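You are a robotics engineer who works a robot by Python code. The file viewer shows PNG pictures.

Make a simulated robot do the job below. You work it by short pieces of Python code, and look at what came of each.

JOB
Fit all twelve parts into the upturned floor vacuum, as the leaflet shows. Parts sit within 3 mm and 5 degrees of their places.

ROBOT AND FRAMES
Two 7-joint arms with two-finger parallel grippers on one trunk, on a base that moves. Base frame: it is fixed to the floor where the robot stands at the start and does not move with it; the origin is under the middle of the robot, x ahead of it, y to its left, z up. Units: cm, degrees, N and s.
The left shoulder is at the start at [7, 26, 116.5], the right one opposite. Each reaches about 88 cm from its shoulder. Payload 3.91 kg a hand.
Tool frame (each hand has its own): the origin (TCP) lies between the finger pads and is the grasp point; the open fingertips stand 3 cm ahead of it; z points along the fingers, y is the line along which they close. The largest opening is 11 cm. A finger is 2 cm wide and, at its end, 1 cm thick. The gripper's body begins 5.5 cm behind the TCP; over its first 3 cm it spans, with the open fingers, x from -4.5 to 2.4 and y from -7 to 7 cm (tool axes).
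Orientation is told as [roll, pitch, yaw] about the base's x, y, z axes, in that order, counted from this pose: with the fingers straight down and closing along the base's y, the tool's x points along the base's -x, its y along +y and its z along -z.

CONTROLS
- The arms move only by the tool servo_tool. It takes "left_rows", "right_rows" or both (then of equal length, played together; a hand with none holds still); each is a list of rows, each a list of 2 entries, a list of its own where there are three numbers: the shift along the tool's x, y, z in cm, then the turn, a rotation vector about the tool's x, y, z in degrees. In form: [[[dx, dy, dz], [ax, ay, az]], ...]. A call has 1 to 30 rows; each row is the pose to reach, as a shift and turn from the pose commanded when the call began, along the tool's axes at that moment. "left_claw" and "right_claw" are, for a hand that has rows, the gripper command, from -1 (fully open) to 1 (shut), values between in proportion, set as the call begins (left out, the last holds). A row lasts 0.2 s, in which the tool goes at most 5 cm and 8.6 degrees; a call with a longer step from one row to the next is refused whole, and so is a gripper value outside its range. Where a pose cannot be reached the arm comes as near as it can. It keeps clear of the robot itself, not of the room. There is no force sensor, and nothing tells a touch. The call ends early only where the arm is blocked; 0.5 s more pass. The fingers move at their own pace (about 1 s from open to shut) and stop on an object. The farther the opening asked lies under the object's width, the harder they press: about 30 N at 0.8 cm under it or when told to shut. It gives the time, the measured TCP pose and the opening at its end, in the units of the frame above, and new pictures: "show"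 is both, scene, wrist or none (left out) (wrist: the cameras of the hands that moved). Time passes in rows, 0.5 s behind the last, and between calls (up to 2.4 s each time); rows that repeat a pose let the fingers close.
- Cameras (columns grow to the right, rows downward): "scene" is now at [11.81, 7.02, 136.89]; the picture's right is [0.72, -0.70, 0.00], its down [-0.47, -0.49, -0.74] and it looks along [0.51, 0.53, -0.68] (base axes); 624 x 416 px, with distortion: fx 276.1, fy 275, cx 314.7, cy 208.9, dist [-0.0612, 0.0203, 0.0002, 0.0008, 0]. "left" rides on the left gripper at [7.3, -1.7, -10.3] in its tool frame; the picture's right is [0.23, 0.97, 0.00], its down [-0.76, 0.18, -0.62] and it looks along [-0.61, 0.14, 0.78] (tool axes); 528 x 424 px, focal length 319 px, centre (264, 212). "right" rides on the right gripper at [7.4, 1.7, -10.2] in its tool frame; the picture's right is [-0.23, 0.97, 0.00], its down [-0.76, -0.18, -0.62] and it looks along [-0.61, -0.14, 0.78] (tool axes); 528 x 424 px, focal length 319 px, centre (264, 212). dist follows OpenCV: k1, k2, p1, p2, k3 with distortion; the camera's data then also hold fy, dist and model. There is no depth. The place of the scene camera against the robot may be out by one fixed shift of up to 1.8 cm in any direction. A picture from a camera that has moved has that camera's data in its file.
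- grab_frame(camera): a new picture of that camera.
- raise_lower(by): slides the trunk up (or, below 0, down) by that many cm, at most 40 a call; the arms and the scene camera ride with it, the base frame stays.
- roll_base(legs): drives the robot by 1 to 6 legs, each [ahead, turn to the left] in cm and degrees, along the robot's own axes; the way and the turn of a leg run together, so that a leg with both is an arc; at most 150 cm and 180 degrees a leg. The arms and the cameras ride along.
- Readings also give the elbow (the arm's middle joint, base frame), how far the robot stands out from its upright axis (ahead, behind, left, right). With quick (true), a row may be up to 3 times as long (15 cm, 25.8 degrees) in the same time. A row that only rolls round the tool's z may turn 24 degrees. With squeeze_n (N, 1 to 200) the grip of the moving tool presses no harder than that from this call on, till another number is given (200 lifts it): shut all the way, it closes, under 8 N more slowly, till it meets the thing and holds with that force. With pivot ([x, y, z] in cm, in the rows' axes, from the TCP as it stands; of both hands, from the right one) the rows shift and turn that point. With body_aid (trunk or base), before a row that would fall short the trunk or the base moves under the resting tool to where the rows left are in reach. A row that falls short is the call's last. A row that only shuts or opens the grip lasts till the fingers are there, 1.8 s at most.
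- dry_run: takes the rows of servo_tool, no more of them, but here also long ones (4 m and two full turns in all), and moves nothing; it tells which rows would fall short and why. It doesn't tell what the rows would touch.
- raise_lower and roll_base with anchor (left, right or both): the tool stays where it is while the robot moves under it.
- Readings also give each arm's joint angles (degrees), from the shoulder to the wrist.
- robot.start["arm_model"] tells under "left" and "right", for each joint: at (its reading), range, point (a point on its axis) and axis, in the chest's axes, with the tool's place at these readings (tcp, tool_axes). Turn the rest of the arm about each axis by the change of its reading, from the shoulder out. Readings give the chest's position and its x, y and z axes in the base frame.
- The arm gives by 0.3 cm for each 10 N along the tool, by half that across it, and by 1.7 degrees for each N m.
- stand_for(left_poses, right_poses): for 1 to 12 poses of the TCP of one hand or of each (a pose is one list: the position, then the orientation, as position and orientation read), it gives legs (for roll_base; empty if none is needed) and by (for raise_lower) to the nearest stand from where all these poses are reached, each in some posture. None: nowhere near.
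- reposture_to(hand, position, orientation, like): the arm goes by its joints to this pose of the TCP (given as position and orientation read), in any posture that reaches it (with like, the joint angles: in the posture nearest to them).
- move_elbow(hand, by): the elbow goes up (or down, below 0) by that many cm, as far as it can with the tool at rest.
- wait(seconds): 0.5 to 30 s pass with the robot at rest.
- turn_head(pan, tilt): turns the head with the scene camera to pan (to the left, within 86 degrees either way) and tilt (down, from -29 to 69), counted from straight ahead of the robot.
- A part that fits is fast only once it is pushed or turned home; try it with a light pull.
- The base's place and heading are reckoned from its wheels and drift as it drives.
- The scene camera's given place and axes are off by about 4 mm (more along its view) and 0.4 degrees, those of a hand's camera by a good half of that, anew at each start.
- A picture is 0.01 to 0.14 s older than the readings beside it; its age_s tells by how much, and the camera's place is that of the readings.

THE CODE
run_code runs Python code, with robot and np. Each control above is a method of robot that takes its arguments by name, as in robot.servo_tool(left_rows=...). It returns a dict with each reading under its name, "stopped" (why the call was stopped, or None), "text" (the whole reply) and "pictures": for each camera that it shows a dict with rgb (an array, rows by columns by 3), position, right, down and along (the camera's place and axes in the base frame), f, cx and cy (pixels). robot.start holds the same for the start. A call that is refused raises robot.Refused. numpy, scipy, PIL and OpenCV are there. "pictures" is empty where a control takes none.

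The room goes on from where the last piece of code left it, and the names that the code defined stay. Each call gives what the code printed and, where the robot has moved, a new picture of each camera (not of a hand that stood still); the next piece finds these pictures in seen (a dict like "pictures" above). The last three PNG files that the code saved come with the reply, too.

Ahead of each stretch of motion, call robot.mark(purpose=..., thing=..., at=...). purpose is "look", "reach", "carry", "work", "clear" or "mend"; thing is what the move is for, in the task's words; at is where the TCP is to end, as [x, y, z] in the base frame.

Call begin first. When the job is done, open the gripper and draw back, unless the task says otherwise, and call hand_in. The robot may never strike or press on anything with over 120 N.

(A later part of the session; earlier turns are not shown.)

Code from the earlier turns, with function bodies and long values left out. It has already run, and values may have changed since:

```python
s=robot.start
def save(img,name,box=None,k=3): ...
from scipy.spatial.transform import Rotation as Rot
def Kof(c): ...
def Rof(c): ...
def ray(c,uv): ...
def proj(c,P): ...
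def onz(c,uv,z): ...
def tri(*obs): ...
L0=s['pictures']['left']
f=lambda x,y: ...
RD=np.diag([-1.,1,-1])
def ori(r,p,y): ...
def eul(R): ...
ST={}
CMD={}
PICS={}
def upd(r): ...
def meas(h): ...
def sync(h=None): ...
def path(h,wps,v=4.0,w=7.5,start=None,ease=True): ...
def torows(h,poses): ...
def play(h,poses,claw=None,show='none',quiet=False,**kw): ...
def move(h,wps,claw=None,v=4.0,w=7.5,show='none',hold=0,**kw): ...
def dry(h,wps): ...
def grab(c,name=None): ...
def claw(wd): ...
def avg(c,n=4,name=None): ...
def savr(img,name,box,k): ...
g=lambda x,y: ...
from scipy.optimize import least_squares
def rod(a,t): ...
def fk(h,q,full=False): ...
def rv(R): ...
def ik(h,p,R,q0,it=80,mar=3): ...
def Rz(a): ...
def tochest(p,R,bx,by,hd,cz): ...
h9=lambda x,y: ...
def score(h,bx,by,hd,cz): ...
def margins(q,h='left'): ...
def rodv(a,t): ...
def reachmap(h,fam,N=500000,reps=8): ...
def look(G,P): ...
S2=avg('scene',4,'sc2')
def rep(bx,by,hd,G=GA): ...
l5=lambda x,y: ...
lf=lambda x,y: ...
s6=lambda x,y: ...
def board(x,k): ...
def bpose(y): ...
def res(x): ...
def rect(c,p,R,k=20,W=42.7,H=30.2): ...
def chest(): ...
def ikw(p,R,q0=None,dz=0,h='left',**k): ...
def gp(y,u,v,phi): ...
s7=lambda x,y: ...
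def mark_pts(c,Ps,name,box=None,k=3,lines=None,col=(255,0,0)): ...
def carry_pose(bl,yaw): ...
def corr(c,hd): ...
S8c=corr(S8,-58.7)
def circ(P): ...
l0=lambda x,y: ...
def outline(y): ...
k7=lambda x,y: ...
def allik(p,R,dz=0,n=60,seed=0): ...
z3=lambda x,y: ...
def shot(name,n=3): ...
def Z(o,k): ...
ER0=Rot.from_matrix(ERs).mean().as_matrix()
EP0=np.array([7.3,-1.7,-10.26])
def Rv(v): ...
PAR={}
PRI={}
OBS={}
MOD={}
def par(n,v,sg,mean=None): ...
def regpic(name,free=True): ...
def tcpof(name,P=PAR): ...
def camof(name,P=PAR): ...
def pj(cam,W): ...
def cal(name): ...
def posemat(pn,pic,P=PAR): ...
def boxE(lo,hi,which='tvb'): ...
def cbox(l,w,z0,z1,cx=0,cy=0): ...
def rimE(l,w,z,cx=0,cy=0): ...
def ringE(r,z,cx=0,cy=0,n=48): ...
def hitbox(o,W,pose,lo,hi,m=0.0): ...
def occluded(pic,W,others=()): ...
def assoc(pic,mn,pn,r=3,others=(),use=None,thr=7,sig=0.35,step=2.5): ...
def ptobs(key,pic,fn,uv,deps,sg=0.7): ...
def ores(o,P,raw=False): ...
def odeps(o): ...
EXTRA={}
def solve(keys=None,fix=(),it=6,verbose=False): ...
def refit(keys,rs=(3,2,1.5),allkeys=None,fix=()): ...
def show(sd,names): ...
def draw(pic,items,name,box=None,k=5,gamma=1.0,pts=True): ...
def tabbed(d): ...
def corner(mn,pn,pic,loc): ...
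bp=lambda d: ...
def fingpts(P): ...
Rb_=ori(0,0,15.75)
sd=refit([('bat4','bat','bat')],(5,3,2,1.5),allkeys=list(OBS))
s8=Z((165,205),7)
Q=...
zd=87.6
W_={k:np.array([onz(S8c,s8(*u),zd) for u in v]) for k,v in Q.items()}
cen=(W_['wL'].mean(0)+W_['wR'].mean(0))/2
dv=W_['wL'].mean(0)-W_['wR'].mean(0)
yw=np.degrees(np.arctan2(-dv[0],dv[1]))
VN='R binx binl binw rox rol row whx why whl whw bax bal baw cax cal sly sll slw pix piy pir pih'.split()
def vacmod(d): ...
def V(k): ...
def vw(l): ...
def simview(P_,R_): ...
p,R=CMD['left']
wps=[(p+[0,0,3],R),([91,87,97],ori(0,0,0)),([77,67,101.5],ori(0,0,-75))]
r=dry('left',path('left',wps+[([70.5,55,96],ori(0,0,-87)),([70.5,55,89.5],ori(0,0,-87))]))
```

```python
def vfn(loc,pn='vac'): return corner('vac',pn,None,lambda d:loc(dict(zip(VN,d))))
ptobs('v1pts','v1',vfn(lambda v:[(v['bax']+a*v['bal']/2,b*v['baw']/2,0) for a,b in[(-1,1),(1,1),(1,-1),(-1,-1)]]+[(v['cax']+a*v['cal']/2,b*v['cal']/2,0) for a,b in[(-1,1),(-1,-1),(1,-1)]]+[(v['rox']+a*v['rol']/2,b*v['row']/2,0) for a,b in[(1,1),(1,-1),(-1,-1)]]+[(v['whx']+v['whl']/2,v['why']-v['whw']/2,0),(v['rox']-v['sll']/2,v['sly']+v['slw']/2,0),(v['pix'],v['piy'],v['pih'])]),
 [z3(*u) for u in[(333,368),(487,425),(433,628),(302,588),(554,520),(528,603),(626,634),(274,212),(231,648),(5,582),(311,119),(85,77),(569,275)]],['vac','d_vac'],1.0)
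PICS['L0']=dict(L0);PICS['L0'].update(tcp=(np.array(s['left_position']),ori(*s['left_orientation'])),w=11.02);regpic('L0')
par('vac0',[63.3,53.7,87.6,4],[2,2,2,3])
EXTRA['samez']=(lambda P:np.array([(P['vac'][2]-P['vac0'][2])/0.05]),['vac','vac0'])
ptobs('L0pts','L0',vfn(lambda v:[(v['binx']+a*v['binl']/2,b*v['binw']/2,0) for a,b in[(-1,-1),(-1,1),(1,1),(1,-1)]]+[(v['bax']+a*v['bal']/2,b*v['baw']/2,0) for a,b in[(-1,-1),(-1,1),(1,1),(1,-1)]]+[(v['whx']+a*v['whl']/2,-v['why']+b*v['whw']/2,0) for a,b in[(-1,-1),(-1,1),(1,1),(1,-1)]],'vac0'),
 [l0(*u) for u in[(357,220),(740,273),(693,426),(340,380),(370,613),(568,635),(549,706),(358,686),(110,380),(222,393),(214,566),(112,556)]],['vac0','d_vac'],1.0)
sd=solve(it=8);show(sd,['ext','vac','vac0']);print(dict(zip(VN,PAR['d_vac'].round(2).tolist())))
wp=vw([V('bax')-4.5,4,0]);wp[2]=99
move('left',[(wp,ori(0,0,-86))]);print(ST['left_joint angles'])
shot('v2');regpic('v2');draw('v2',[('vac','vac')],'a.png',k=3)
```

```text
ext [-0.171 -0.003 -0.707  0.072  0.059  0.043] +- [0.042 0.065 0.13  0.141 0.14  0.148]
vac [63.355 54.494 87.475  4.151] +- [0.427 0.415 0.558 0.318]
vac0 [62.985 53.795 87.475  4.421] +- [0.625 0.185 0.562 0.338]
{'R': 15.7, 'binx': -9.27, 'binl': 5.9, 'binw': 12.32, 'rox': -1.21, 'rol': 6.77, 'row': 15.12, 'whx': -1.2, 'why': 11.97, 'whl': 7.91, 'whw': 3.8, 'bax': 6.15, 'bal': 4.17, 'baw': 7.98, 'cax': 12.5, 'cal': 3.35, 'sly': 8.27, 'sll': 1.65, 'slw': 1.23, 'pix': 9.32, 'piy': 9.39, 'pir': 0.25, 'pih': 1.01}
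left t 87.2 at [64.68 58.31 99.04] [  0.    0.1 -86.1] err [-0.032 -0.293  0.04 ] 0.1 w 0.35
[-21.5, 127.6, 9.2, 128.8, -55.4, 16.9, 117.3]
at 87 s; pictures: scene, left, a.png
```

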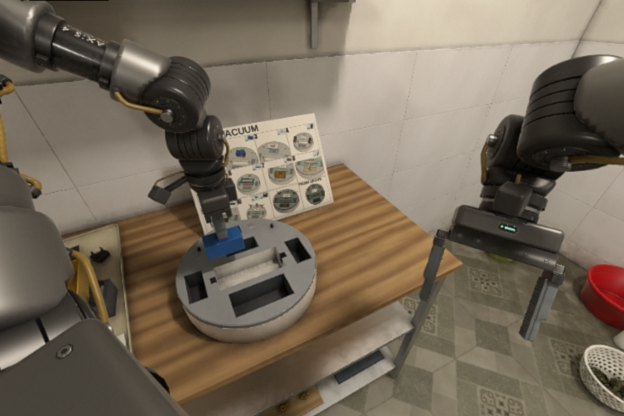

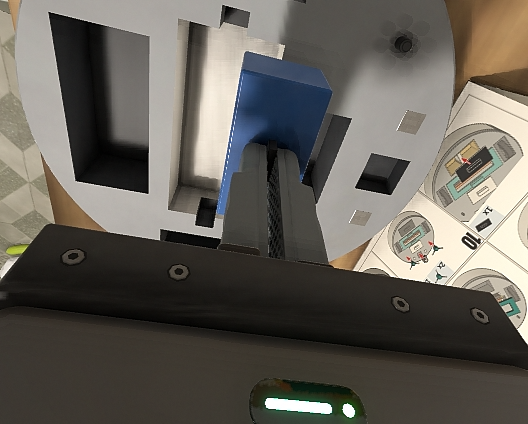

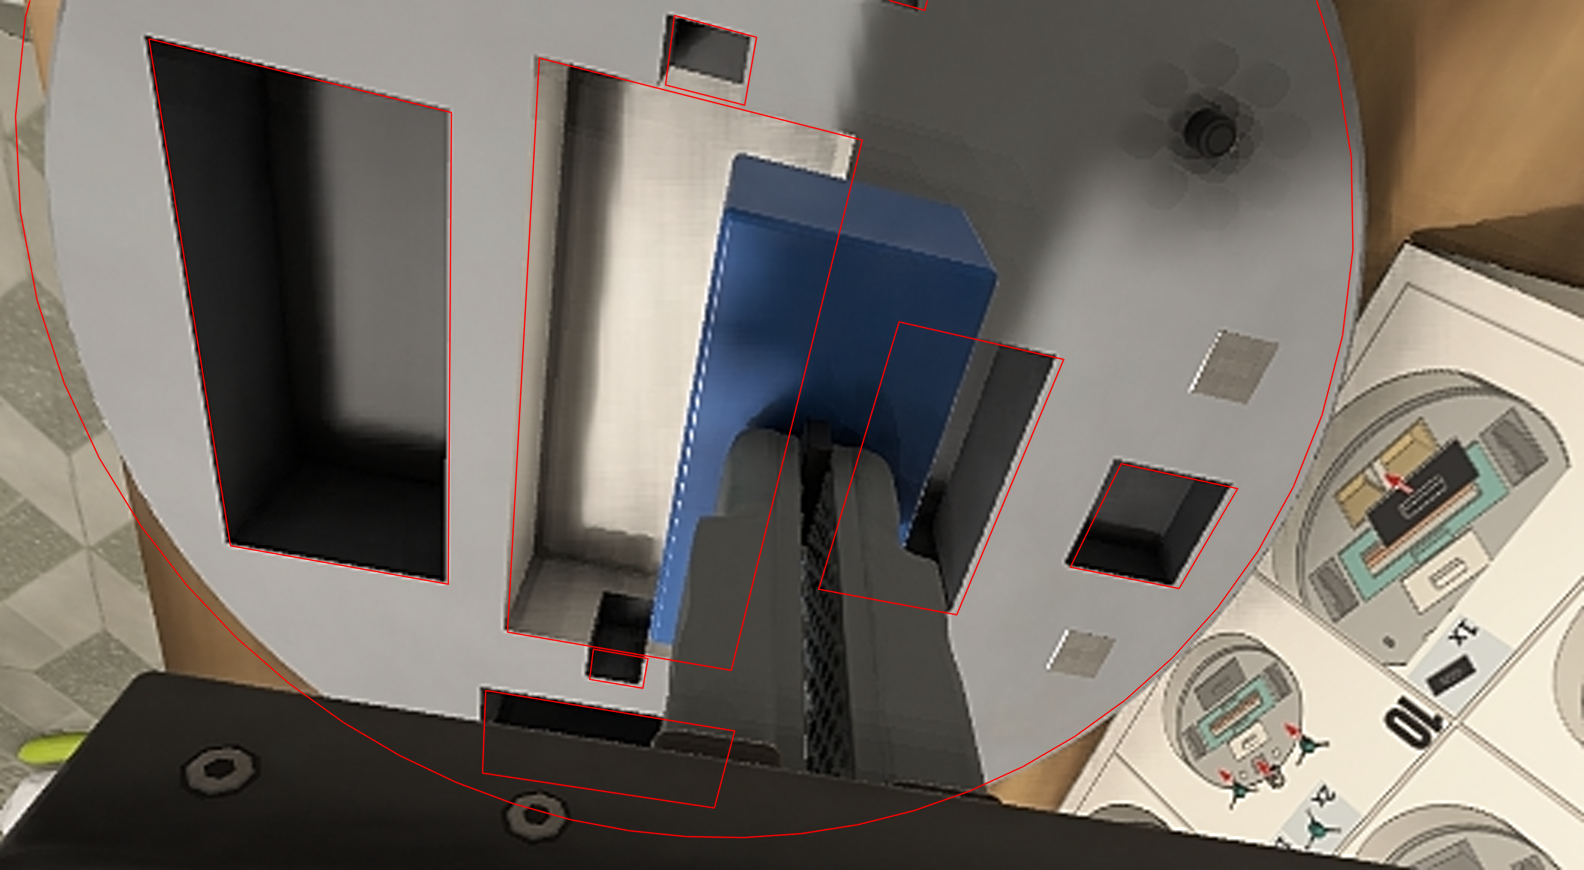

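```python
def held(name,src,pic,sg=(.3,.3,.3,3,3,3)):
    tp,tR=tcpof(pic);H=tR@RD;p,R=posemat(src,pic);l=H.T@(p-tp);Rl=H.T@R
    par(name,[*l,np.degrees(np.arctan2(Rl[1,0],Rl[0,0])),0,0],sg)
held('h_bat','bat','bat4');print(PAR['h_bat'])
VU=[i for i in range(32) if i not in(24,30)]
for k in('v1pts','L0pts'):OBS[k]['sg']=3
PRI['d_vac'][1][VN.index('rox')]=0.001
oth=[('bat','h_bat',.15)]
for n in('v1','v2'):
    assoc(n,'vac','vac',r=4,others=oth,use=VU);assoc(n,'bat','h_bat',r=3)
assoc('L0','vac','vac0',r=3,use=VU)
ptobs('v2pin','v2',vfn(lambda v:[(v['pix'],v['piy'],v['pih'])]),[z3(1215,136)],['vac','d_vac'],.7)
ptobs('v1pin','v1',vfn(lambda v:[(v['pix'],v['piy'],v['pih'])]),[z3(569,275)],['vac','d_vac'],.7)
ks=[k for k in OBS if k[0] in('v1','v2','L0')]
sd=refit(ks,(4,2.5,1.5),allkeys=list(OBS));show(sd,['ext','fing','bat','d_bat','h_bat','vac','vac0','p_v1','p_v2']);print(dict(zip(VN,PAR['d_vac'].round(2).tolist())))
draw('v2',[('vac','vac'),('bat','h_bat')],'a.png',k=3);draw('v1',[('vac','vac'),('bat','h_bat')],'b.png',(0,0,350,260),k=4,gamma=.6)
```

```text
[-0.022 -0.049 -6.788 -0.196  0.     0.   ]
ext [-0.192  0.041 -0.678  0.261  0.116  0.184] +- [0.032 0.057 0.117 0.093 0.104 0.119]
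fing [0.91  0.101 3.007] +- [0.021 0.029 0.076]
bat [95.168 90.229 80.164 15.737] +- [0.075 0.049 0.164 0.184]
d_bat [7.879 4.041 3.572 2.339 0.4   1.009] +- [0.051 0.026 0.044 0.023 0.01  0.023]
h_bat [-0.015 -0.031 -6.753  0.1   -0.055 -0.64 ] +- [0.07  0.031 0.152 0.213 0.335 0.215]
vac [63.231 54.422 87.155  4.042] +- [0.057 0.104 0.174 0.152]
vac0 [63.12  53.823 87.149  4.186] +- [0.162 0.103 0.186 0.184]
p_v1 [-0.011  0.008 -0.022  0.037 -0.013  0.019] +- [0.045 0.043 0.039 0.069 0.072 0.064]
p_v2 [ 0.013 -0.007  0.017  0.016 -0.007 -0.028] +- [0.045 0.043 0.039 0.072 0.07  0.066]
{'R': 15.7, 'binx': -9.31, 'binl': 5.98, 'binw': 12.42, 'rox': -1.2, 'rol': 6.8, 'row': 15.25, 'whx': -1.21, 'why': 12.01, 'whl': 7.98, 'whw': 3.8, 'bax': 6.21, 'bal': 4.17, 'baw': 8.02, 'cax': 12.62, 'cal': 3.39, 'sly': 8.3, 'sll': 1.7, 'slw': 1.24, 'pix': 9.39, 'piy': 9.4, 'pir': 0.25, 'pih': 0.86}
at 87 s; pictures: a.png, b.png
```

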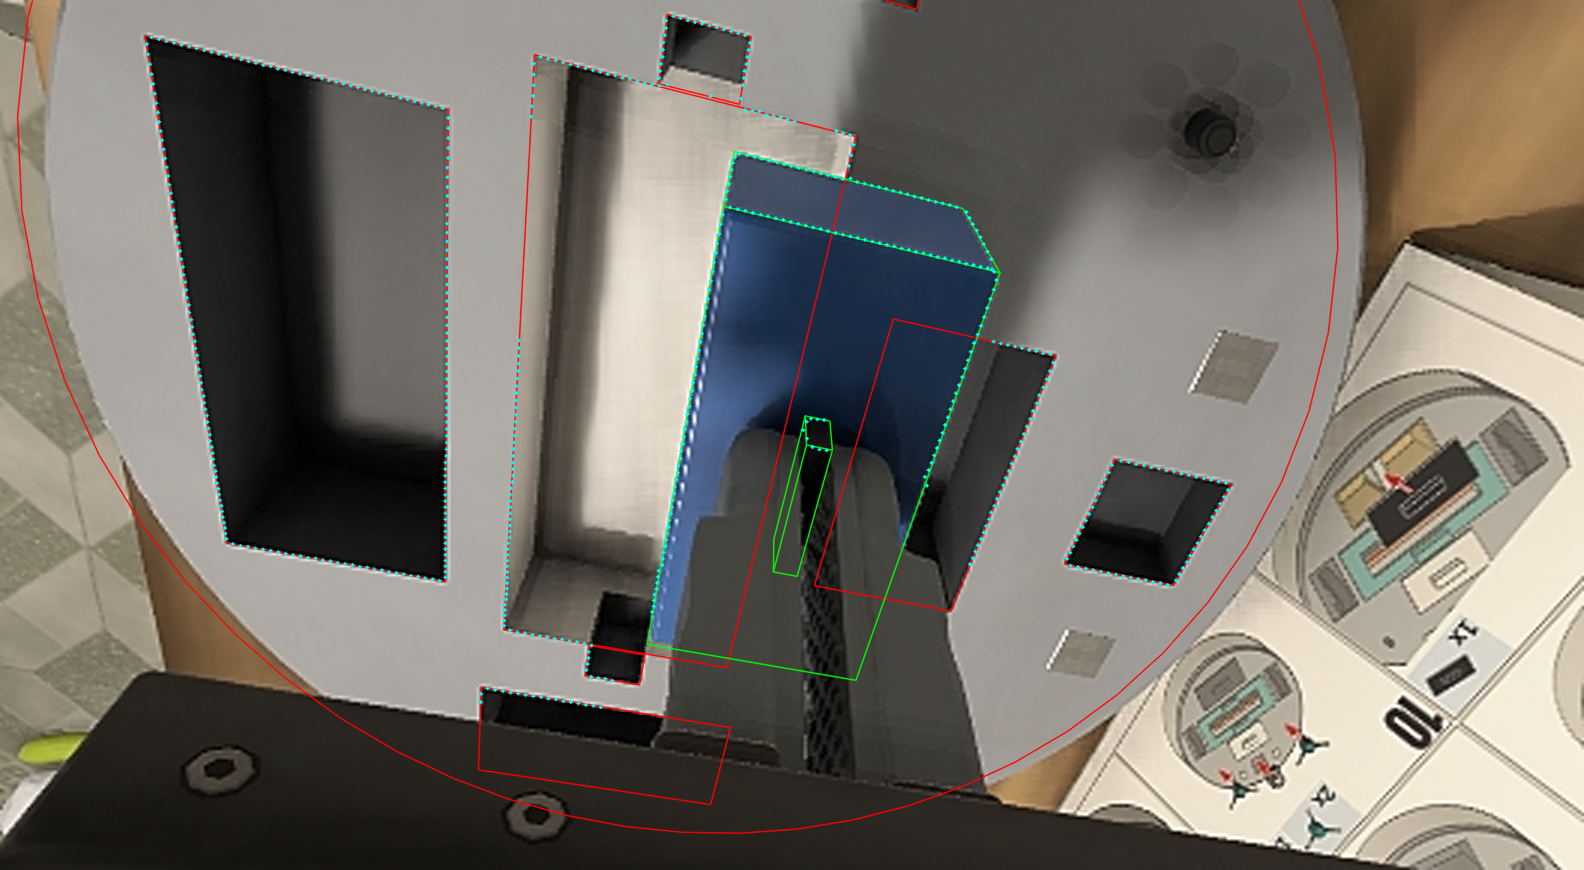

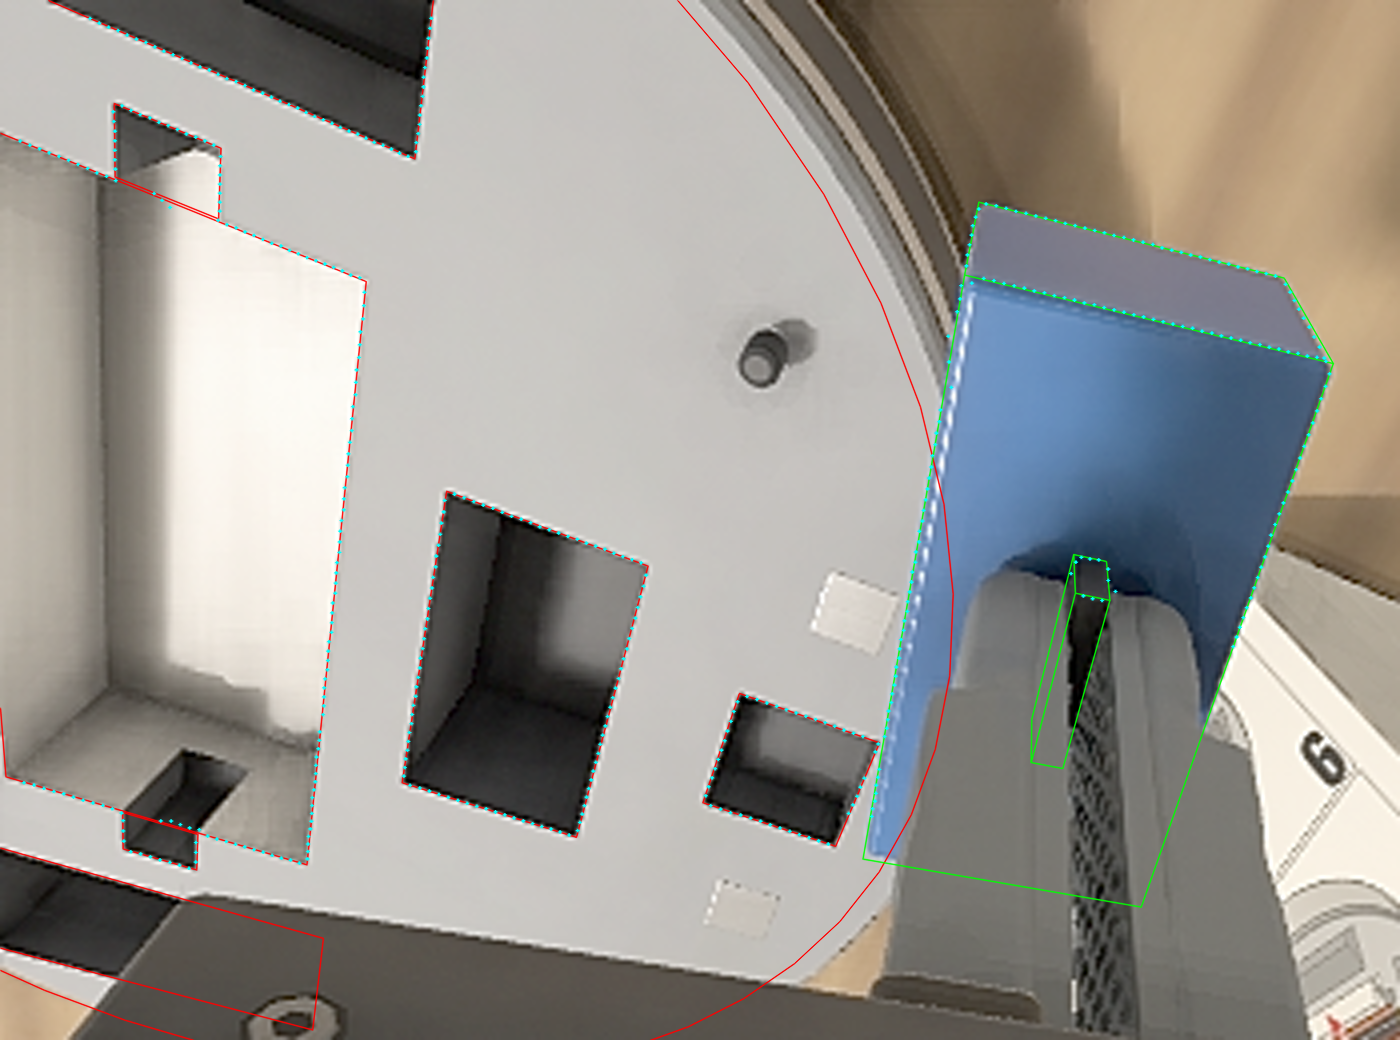

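```python
def depth_at(pic,uv,loc):
    cam=camof(pic);f_=lambda z:pj(cam,vw([loc[0],loc[1],z[0]]))-uv
    o=least_squares(f_,[-3.]);return round(o.x[0],2),o.fun.round(1)
z4=Z((0,0),4)
print('bat depth',depth_at('v1',z4(480,683),(V('bax')-V('bal')/2,-V('baw')/2)),'roll',depth_at('v1',z4(107,688),(V('rox')-V('rol')/2,-V('row')/2)),'slot',depth_at('v1',z4(183,750),(V('rox')-V('sll')/2,-V('row')/2)),depth_at('v1',z4(247,772),(V('rox')+V('sll')/2,-V('row')/2)),
 'cast',depth_at('v2',z3(1160,541),(V('cax')+V('cal')/2,-V('cal')/2)),'bin',depth_at('v2',z3(305,462),(V('binx')-V('binl')/2,-V('binw')/2)))
def tcp_for(hn,loc,yaw,tilt=False):
    # TCP pose that puts the held part's origin at loc (vacuum frame), turned by yaw in that frame
    h=PAR[hn];Rl=(Rv([h[4],h[5],0]) if tilt else np.eye(3))@Rz(h[3]);H=Rz(PAR['vac'][3]+yaw)@Rl.T
    return vw(loc)-H@h[:3],H@RD
def rel(hn,pic):
    p,R=posemat(hn,pic);pv,Rv_=posemat('vac',None);return Rv_.T@(p-pv),Rot.from_matrix(Rv_.T@R).as_euler('xyz',degrees=True)
def hover_fit(pic,mn,hn,use=None,oth=(),r=(4,2.5,1.5),puse=None,full=True,m=.12):
    shot(pic);regpic(pic)
    assoc(pic,'vac','vac',r=r[0],others=[(mn,hn,m)]+list(oth),use=VU if use is None else use);assoc(pic,mn,hn,r=3,use=puse)
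    ks=[(pic,'vac','vac'),(pic,mn,hn)]
    sd=refit(ks,r,fix=('ext','vac','d_vac','d_'+mn))
    if full: sd=refit(ks,(1.5,),allkeys=list(OBS))
    print('held',PAR[hn],'\nrel',*rel(hn,pic),'pic',PAR['p_'+pic]);return sd
PRI['h_bat'][1][4:]=0.3
P_,R_=tcp_for('h_bat',[V('bax'),0,0.5],-90)
move('left',[(P_+[-0.5,0.5,1.5],R_),(P_,R_)],v=2.5)
sd=hover_fit('v3','bat','h_bat');show(sd,['ext','vac','d_bat']);print(V('bax'),V('bal'),V('baw'))
draw('v3',[('vac','vac'),('bat','h_bat')],'a.png',(150,10,430,240),k=5,gamma=.7)
```

```text
bat depth (np.float64(-4.89), array([-1.7, -1.2])) roll (np.float64(-4.16), array([-0.3, -0.3])) slot (np.float64(-2.73), array([-0.4, -0.4])) (np.float64(-2.58), array([0.4, 0.3])) cast (np.float64(-2.09), array([-2.8,  1.5])) bin (np.float64(-5.11), array([-1.9, -1.7]))
left t 88.6 at [69.54 54.8  94.46] [  0.    0.1 -86.1] err [ 0.086 -0.047  0.053] 0.1 w 0.35
held [-0.013 -0.034 -6.754  0.198 -0.078 -0.429] 
rel [6.244 0.031 0.638] [ -0.051  -0.28  -89.947] pic [-0.004  0.023  0.028  0.021  0.01  -0.023]
ext [-0.195  0.047 -0.667  0.284  0.127  0.19 ] +- [0.03  0.057 0.117 0.085 0.099 0.113]
vac [63.223 54.361 87.058  4.057] +- [0.046 0.084 0.152 0.142]
d_bat [7.893 4.045 3.547 2.338 0.403 1.013] +- [0.05  0.026 0.042 0.023 0.01  0.022]
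6.226619026276185 4.185392055857936 8.04223465334814
at 89 s; pictures: scene, left, a.png
```

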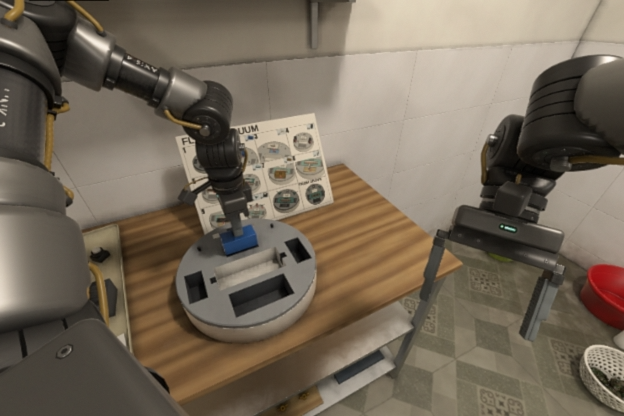

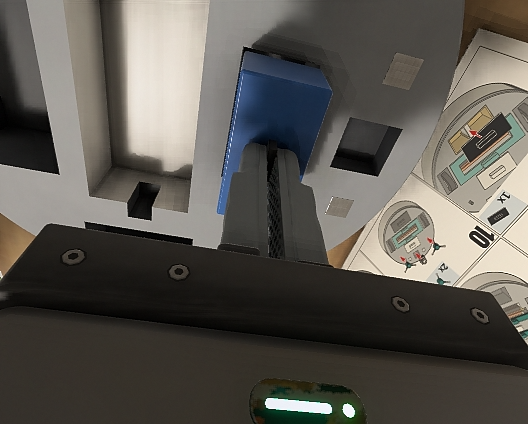

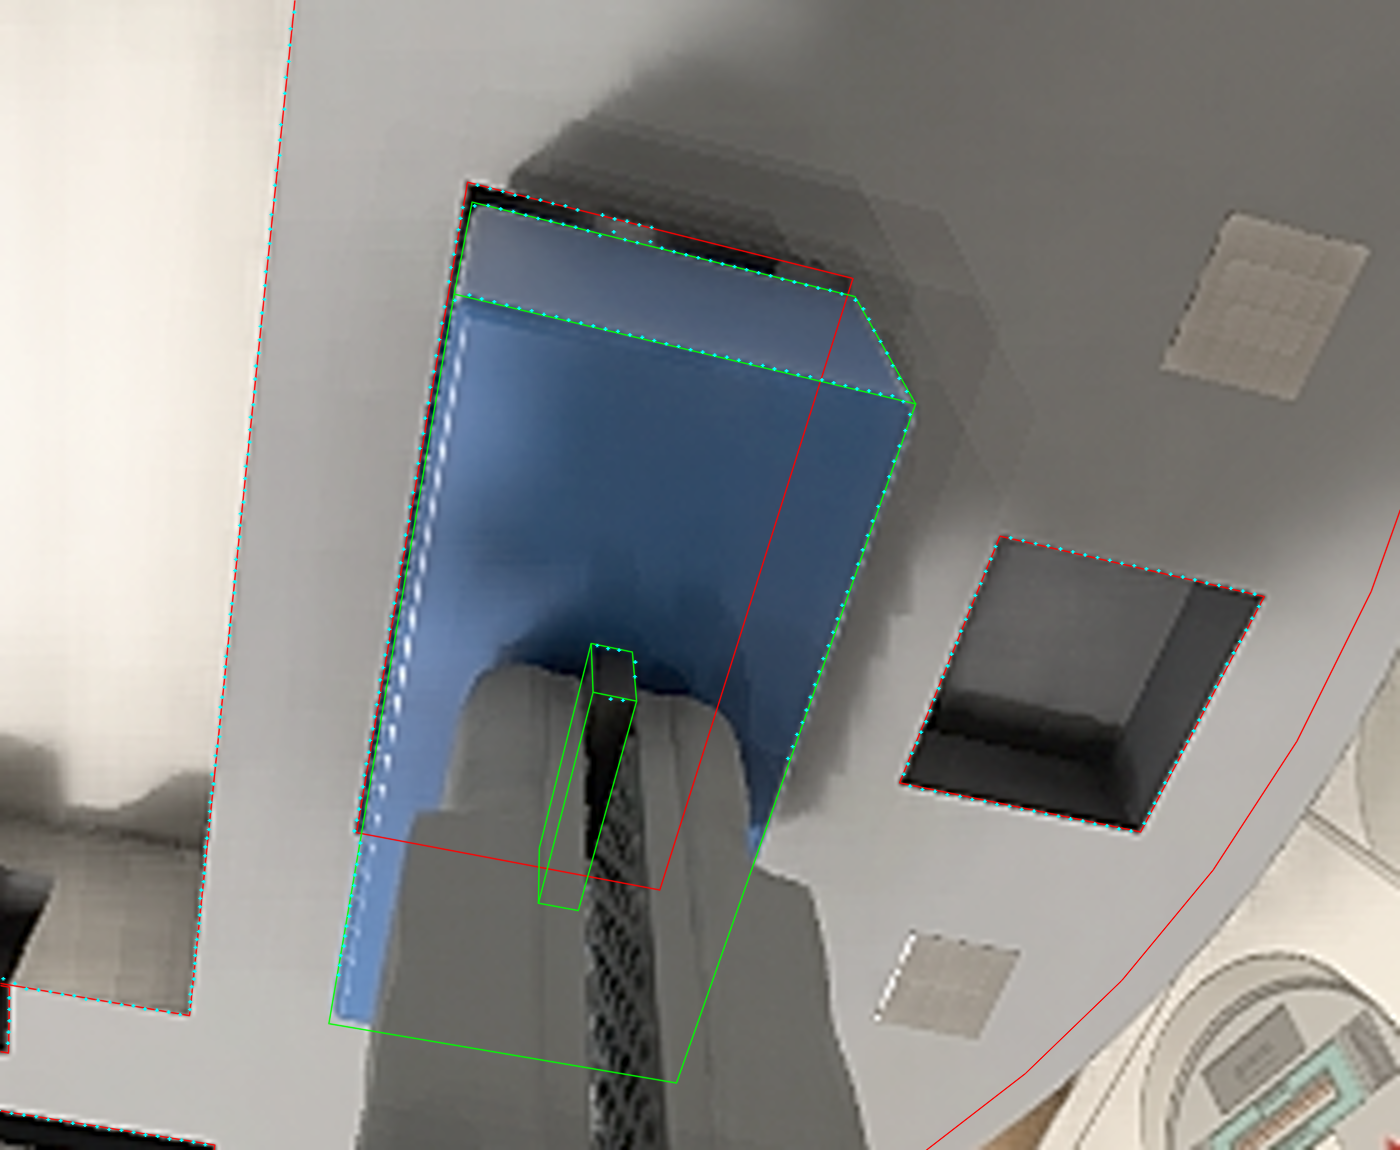

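```python
def nudge(hn,pic,loc,yaw):
    # command pose that takes the held part from where the picture shows it to loc
    l,e=rel(hn,pic);p,R=PICS[pic]['cmd'];d=Rz(PAR['vac'][3])@(np.array(loc,float)-l)
    dy=(yaw-e[2]+180)%360-180;pp,_=posemat(hn,pic);tp,_=tcpof(pic);arm=tp-pp
    return p+d+(Rz(dy)@arm-arm),Rz(dy)@R
P_,R_=nudge('h_bat','v3',[V('bax'),0,-0.6],-90)
move('left',[(P_,R_)],v=0.45)
sd=hover_fit('v4','bat','h_bat',full=False,puse=[i for i in range(24) if i%3!=1])
draw('v4',[('vac','vac'),('bat','h_bat')],'a.png',(150,10,430,240),k=4,gamma=.7)
```

```text
left t 89.8 at [69.52 54.81 93.28] [  0.    0.1 -86.1] err [ 0.081 -0.004  0.111] 0.1 w 0.35
held [-0.086 -0.101 -6.615  0.328 -0.169 -0.1  ] 
rel [ 6.176  0.044 -0.474] [ -0.158   0.067 -89.795] pic [-0.022 -0.017 -0.089  0.018  0.011 -0.006]
at 90 s; pictures: scene, left, a.png
```

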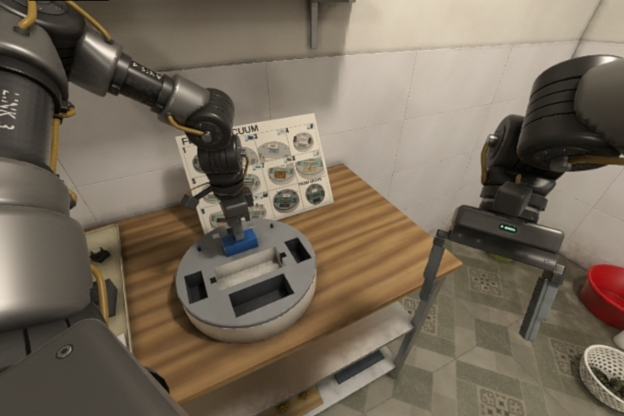

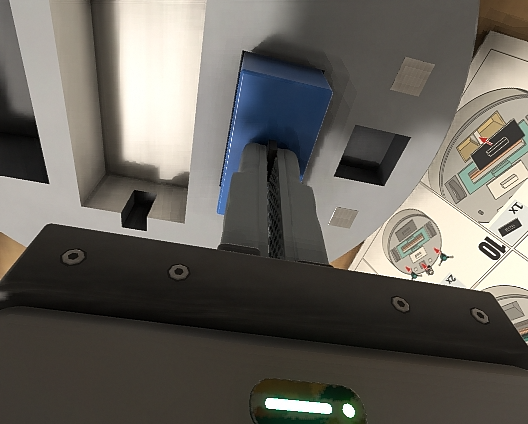

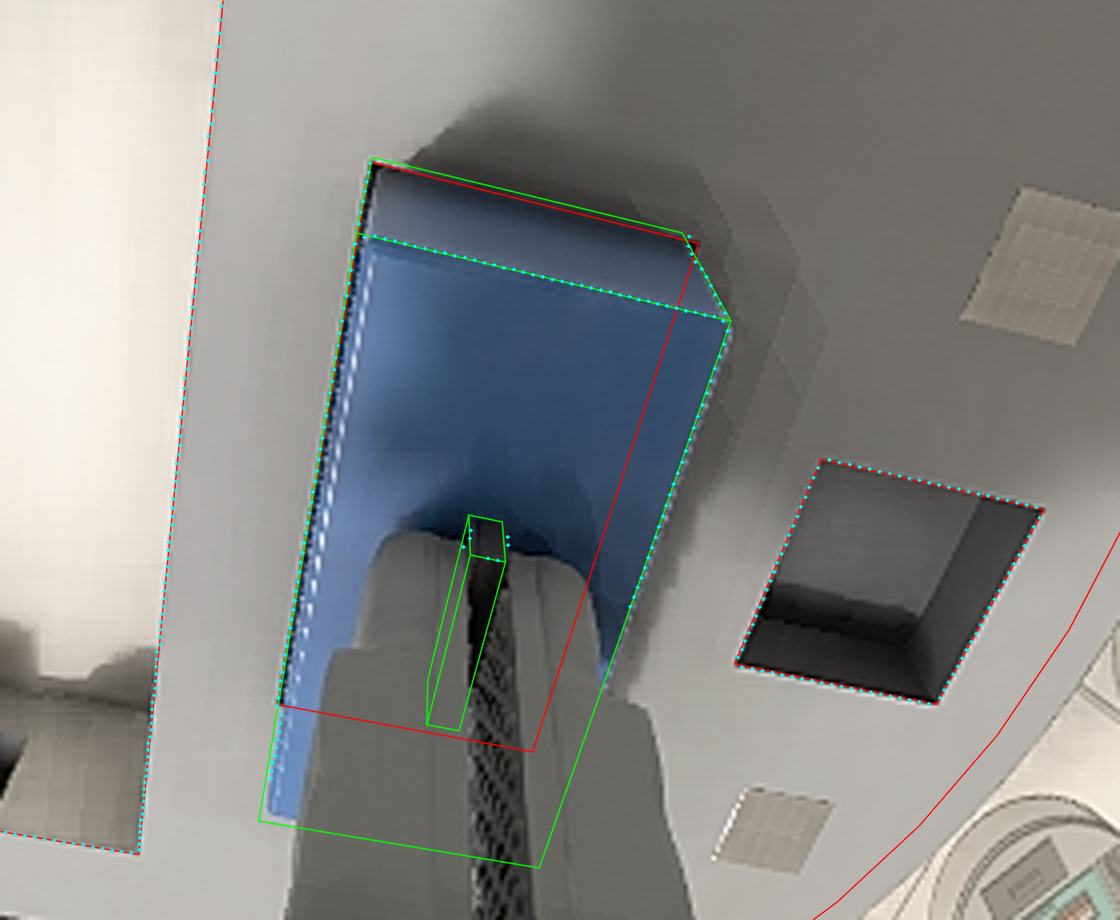

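```python
del OBS[('v4','bat','h_bat')];solve()
p,R=CMD['left']
move('left',[(p+[-0.02,-0.02,-4.3],R)],v=1.2)
shot('v5');regpic('v5');assoc('v5','vac','vac',r=3,others=[('bat','h_bat',.12)],use=VU);refit([('v5','vac','vac')],(3,1.5),fix=('ext','vac','d_vac'))
print(rel('h_bat','v5'))
draw('v5',[('vac','vac'),('bat','h_bat')],'a.png',(150,10,430,240),k=4,gamma=.7)
```

```text
left t 91.2 at [69.4  54.68 89.17] [  0.    0.  -86.1] err [-0.019 -0.114  0.301] 0.0 w 0.35
(array([ 6.201, -0.093, -4.791]), array([ -0.036,  -0.361, -89.912]))
at 91 s; pictures: scene, left, a.png
```

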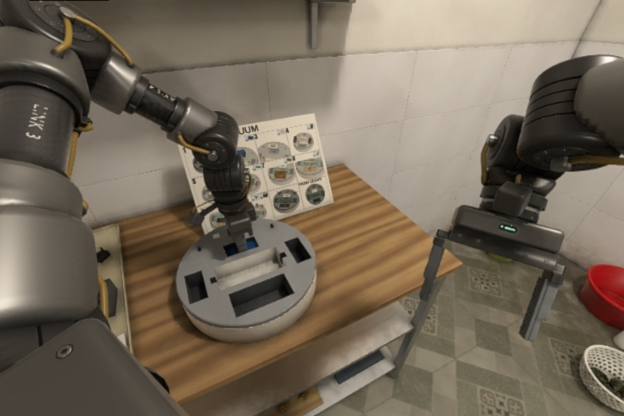

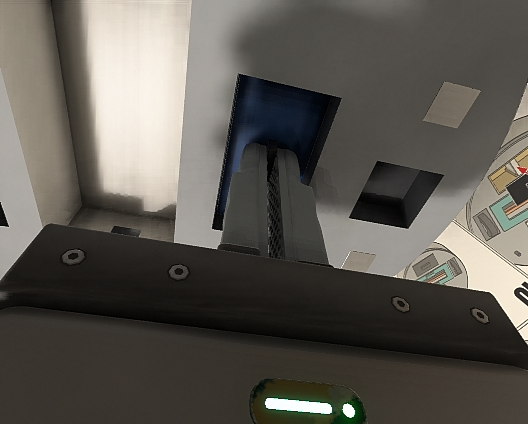

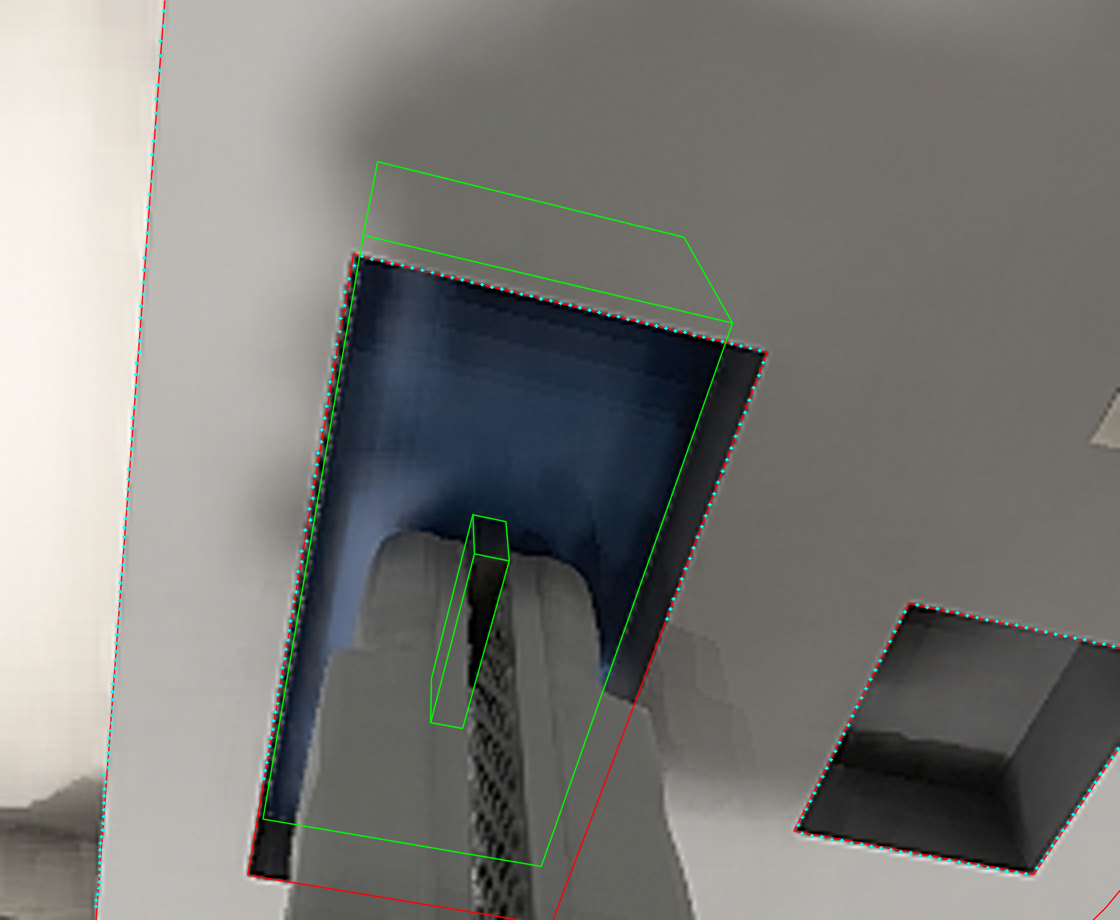

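```python
def where(pic,mn,hn,oth=(),use=None,m=.15):
    shot(pic);regpic(pic);assoc(pic,'vac','vac',r=3,others=[(mn,hn,m)]+list(oth),use=VU if use is None else use);refit([(pic,'vac','vac')],(3,1.5),fix=('ext','vac','d_vac'))
    print('rel',*rel(hn,pic),'tcp-cmd',tcpof(pic)[0]-PICS[pic]['cmd'][0],'pic',PAR['p_'+pic][:3])
p,R=CMD['left']
move('left',[(p+[0,0.05,-0.5],R)],v=0.5)
where('v6','bat','h_bat')
draw('v6',[('vac','vac'),('bat','h_bat')],'a.png',(150,10,430,240),k=4,gamma=.6)
```

```text
left t 91.7 at [69.38 54.68 89.17] [  0.2   0.  -86.2] err [-0.039 -0.164  0.801] 0.2 w 0.35
rel [ 6.209 -0.091 -4.793] [  0.129  -0.338 -89.922] tcp-cmd [ 0.033 -0.13   0.716] pic [ 0.104  0.046 -0.053]
at 92 s; pictures: scene, a.png
```

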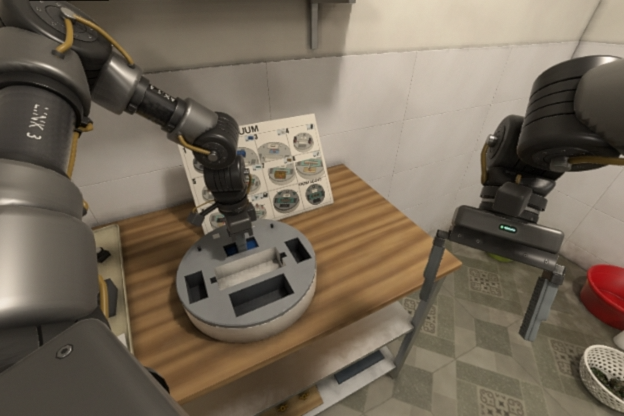

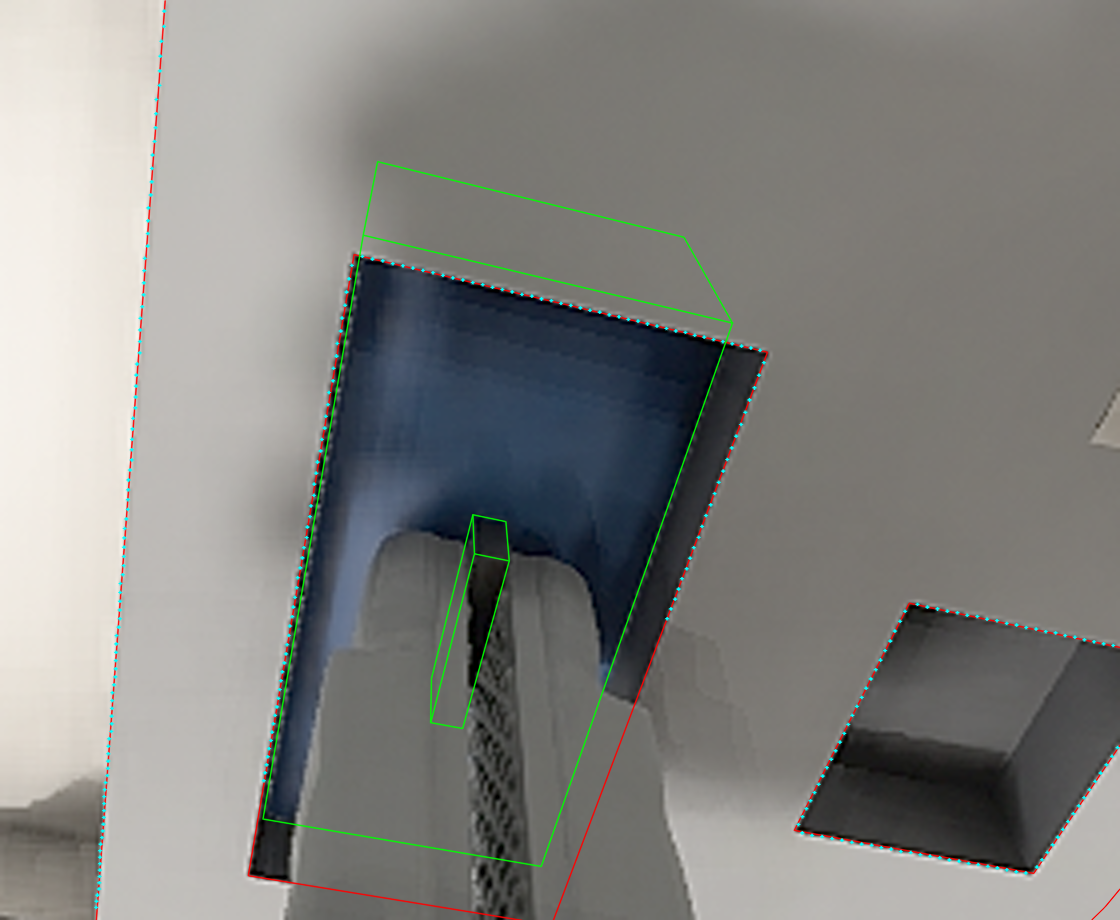

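```python
S2c=corr(S2,-89)
bt=np.mean([onz(S2c,k7(*u),83.7) for u in[(1168,105),(1245,98),(1258,172),(1175,180)]],0);off=np.r_[PAR['bat'][:2]-bt[:2],0];print(off)
def t2(u,z): return onz(S2c,k7(*u),z)+off
def quad(us,z):
    P=np.array([t2(u,z) for u in us]);a=(P[1]-P[0]+P[2]-P[3])/2;b=(P[3]-P[0]+P[2]-P[1])/2
    return P.mean(0).round(1),round(np.linalg.norm(a),1),round(np.linalg.norm(b),1),round(np.degrees(np.arctan2(a[1],a[0])),1),round(np.degrees(np.arctan2(b[1],b[0])),1)
print('cover',quad([(1200,788),(932,840),(945,730),(1202,686)],80.7))
print('guard',quad([(878,790),(320,866),(404,705),(916,633)],80.8))
print('lid',quad([(1070,262),(813,288),(835,222),(1077,195)],80.7))
print('bin',quad([(1040,420),(897,432),(950,262),(1077,252)],85.2))
print('wheelA',quad([(1165,510),(1070,515),(1112,390),(1197,388)],84.2),'wheelB',quad([(712,535),(640,510),(775,395),(843,410)],84.2))
print('roller',t2((530,413),81.9),t2((652,203),81.9),'filter',t2((228,718),84.5),t2((298,622),84.5),'brush',t2((755,355),81.7),t2((600,515),81.7),'caster',t2((1160,233),83.5))
p,R=CMD['left']
dry('left',path('left',[(p+[0,0,5],R),([62,75,95],ori(0,0,-83)),([57.3,88.5,92],ori(0,0,-80)),([57.3,87.3,83.8],ori(0,0,-80))]))
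```

```text
[-1.666  0.365  0.   ]
cover (array([56.2, 87.1, 80.7]), np.float64(9.4), np.float64(5.1), np.float64(101.9), np.float64(12.9))
guard (array([ 57.3, 103.9,  80.8]), np.float64(19.1), np.float64(7.7), np.float64(99.0), np.float64(9.7))
lid (array([ 90.5, 103.3,  80.7]), np.float64(12.5), np.float64(6.2), np.float64(98.4), np.float64(12.4))
bin (array([76.3, 95.4, 85.2]), np.float64(5.9), np.float64(12.4), np.float64(95.3), np.float64(9.1))
wheelA (array([69.6, 87.4, 84.2]), np.float64(3.8), np.float64(7.8), np.float64(91.0), np.float64(3.5)) wheelB (array([ 69.5, 103.9,  84.2]), np.float64(3.8), np.float64(7.8), np.float64(69.0), np.float64(-18.1))
roller [ 75.801 117.207  81.9  ] [ 93.018 119.758  81.9  ] filter [ 55.72  116.733  84.5  ] [ 60.424 117.125  84.5  ] brush [ 79.941 108.695  81.7  ] [ 69.099 110.738  81.7  ] caster [86.615 90.841 83.5  ]
every row is in reach
at 92 s; pictures: scene
```

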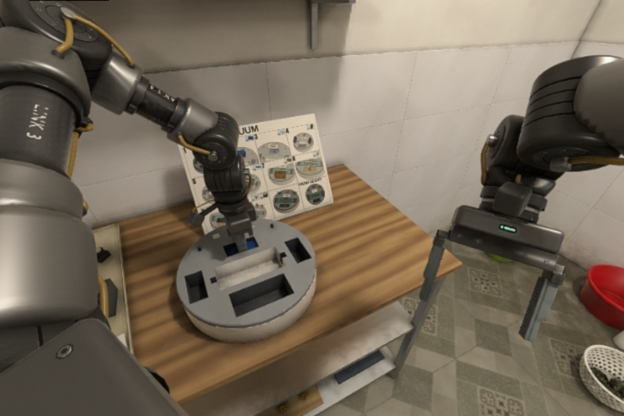

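```python
def release(wd,back,up,thing):
    p,R=CMD['left'];robot.mark(purpose='clear',thing=thing,at=(p+[0,0,back+up]).round(1).tolist())
    play('left',[(p+[0,0,back],R)],claw=claw(wd),quiet=True)
    print('opened to',ST['left_grip_width'])
    move('left',[(p+[0,0,back+up],R)],v=2.5)
release(1.2,0.65,3.5,'battery')
shot('v7')
robot.mark(purpose='reach',thing='battery cover',at=[56.5,87.1,83.8])
move('left',[([66,64,95],ori(0,0,-84)),([60,82,94],ori(0,0,-80)),([57.0,87.8,90.5],ori(0,0,-78.5))],claw=claw(2.6));print(ST['left_joint angles'],ST['chest position'])
shot('c1');regpic('c1');save(PICS['c1'],'a.png',(150,0,420,240),5);save(PICS['v7'],'b.png',(150,0,420,240),3)
```

```text
opened to 1.27
left t 93.6 at [69.44 54.71 92.65] [  0.2   0.  -86.2] err [ 0.021 -0.134  0.131] 0.2 w 1.27
left t 96.3 at [57.04 87.63 90.39] [  0.3   0.1 -78.7] err [ 0.04 -0.17 -0.11] 0.4 w 2.54
[39.5, 132.8, -86.7, 143.2, -42.2, -6.7, 79.0] [6.81, 66.47, 116.39]
at 96 s; pictures: scene, left, a.png, b.png
```

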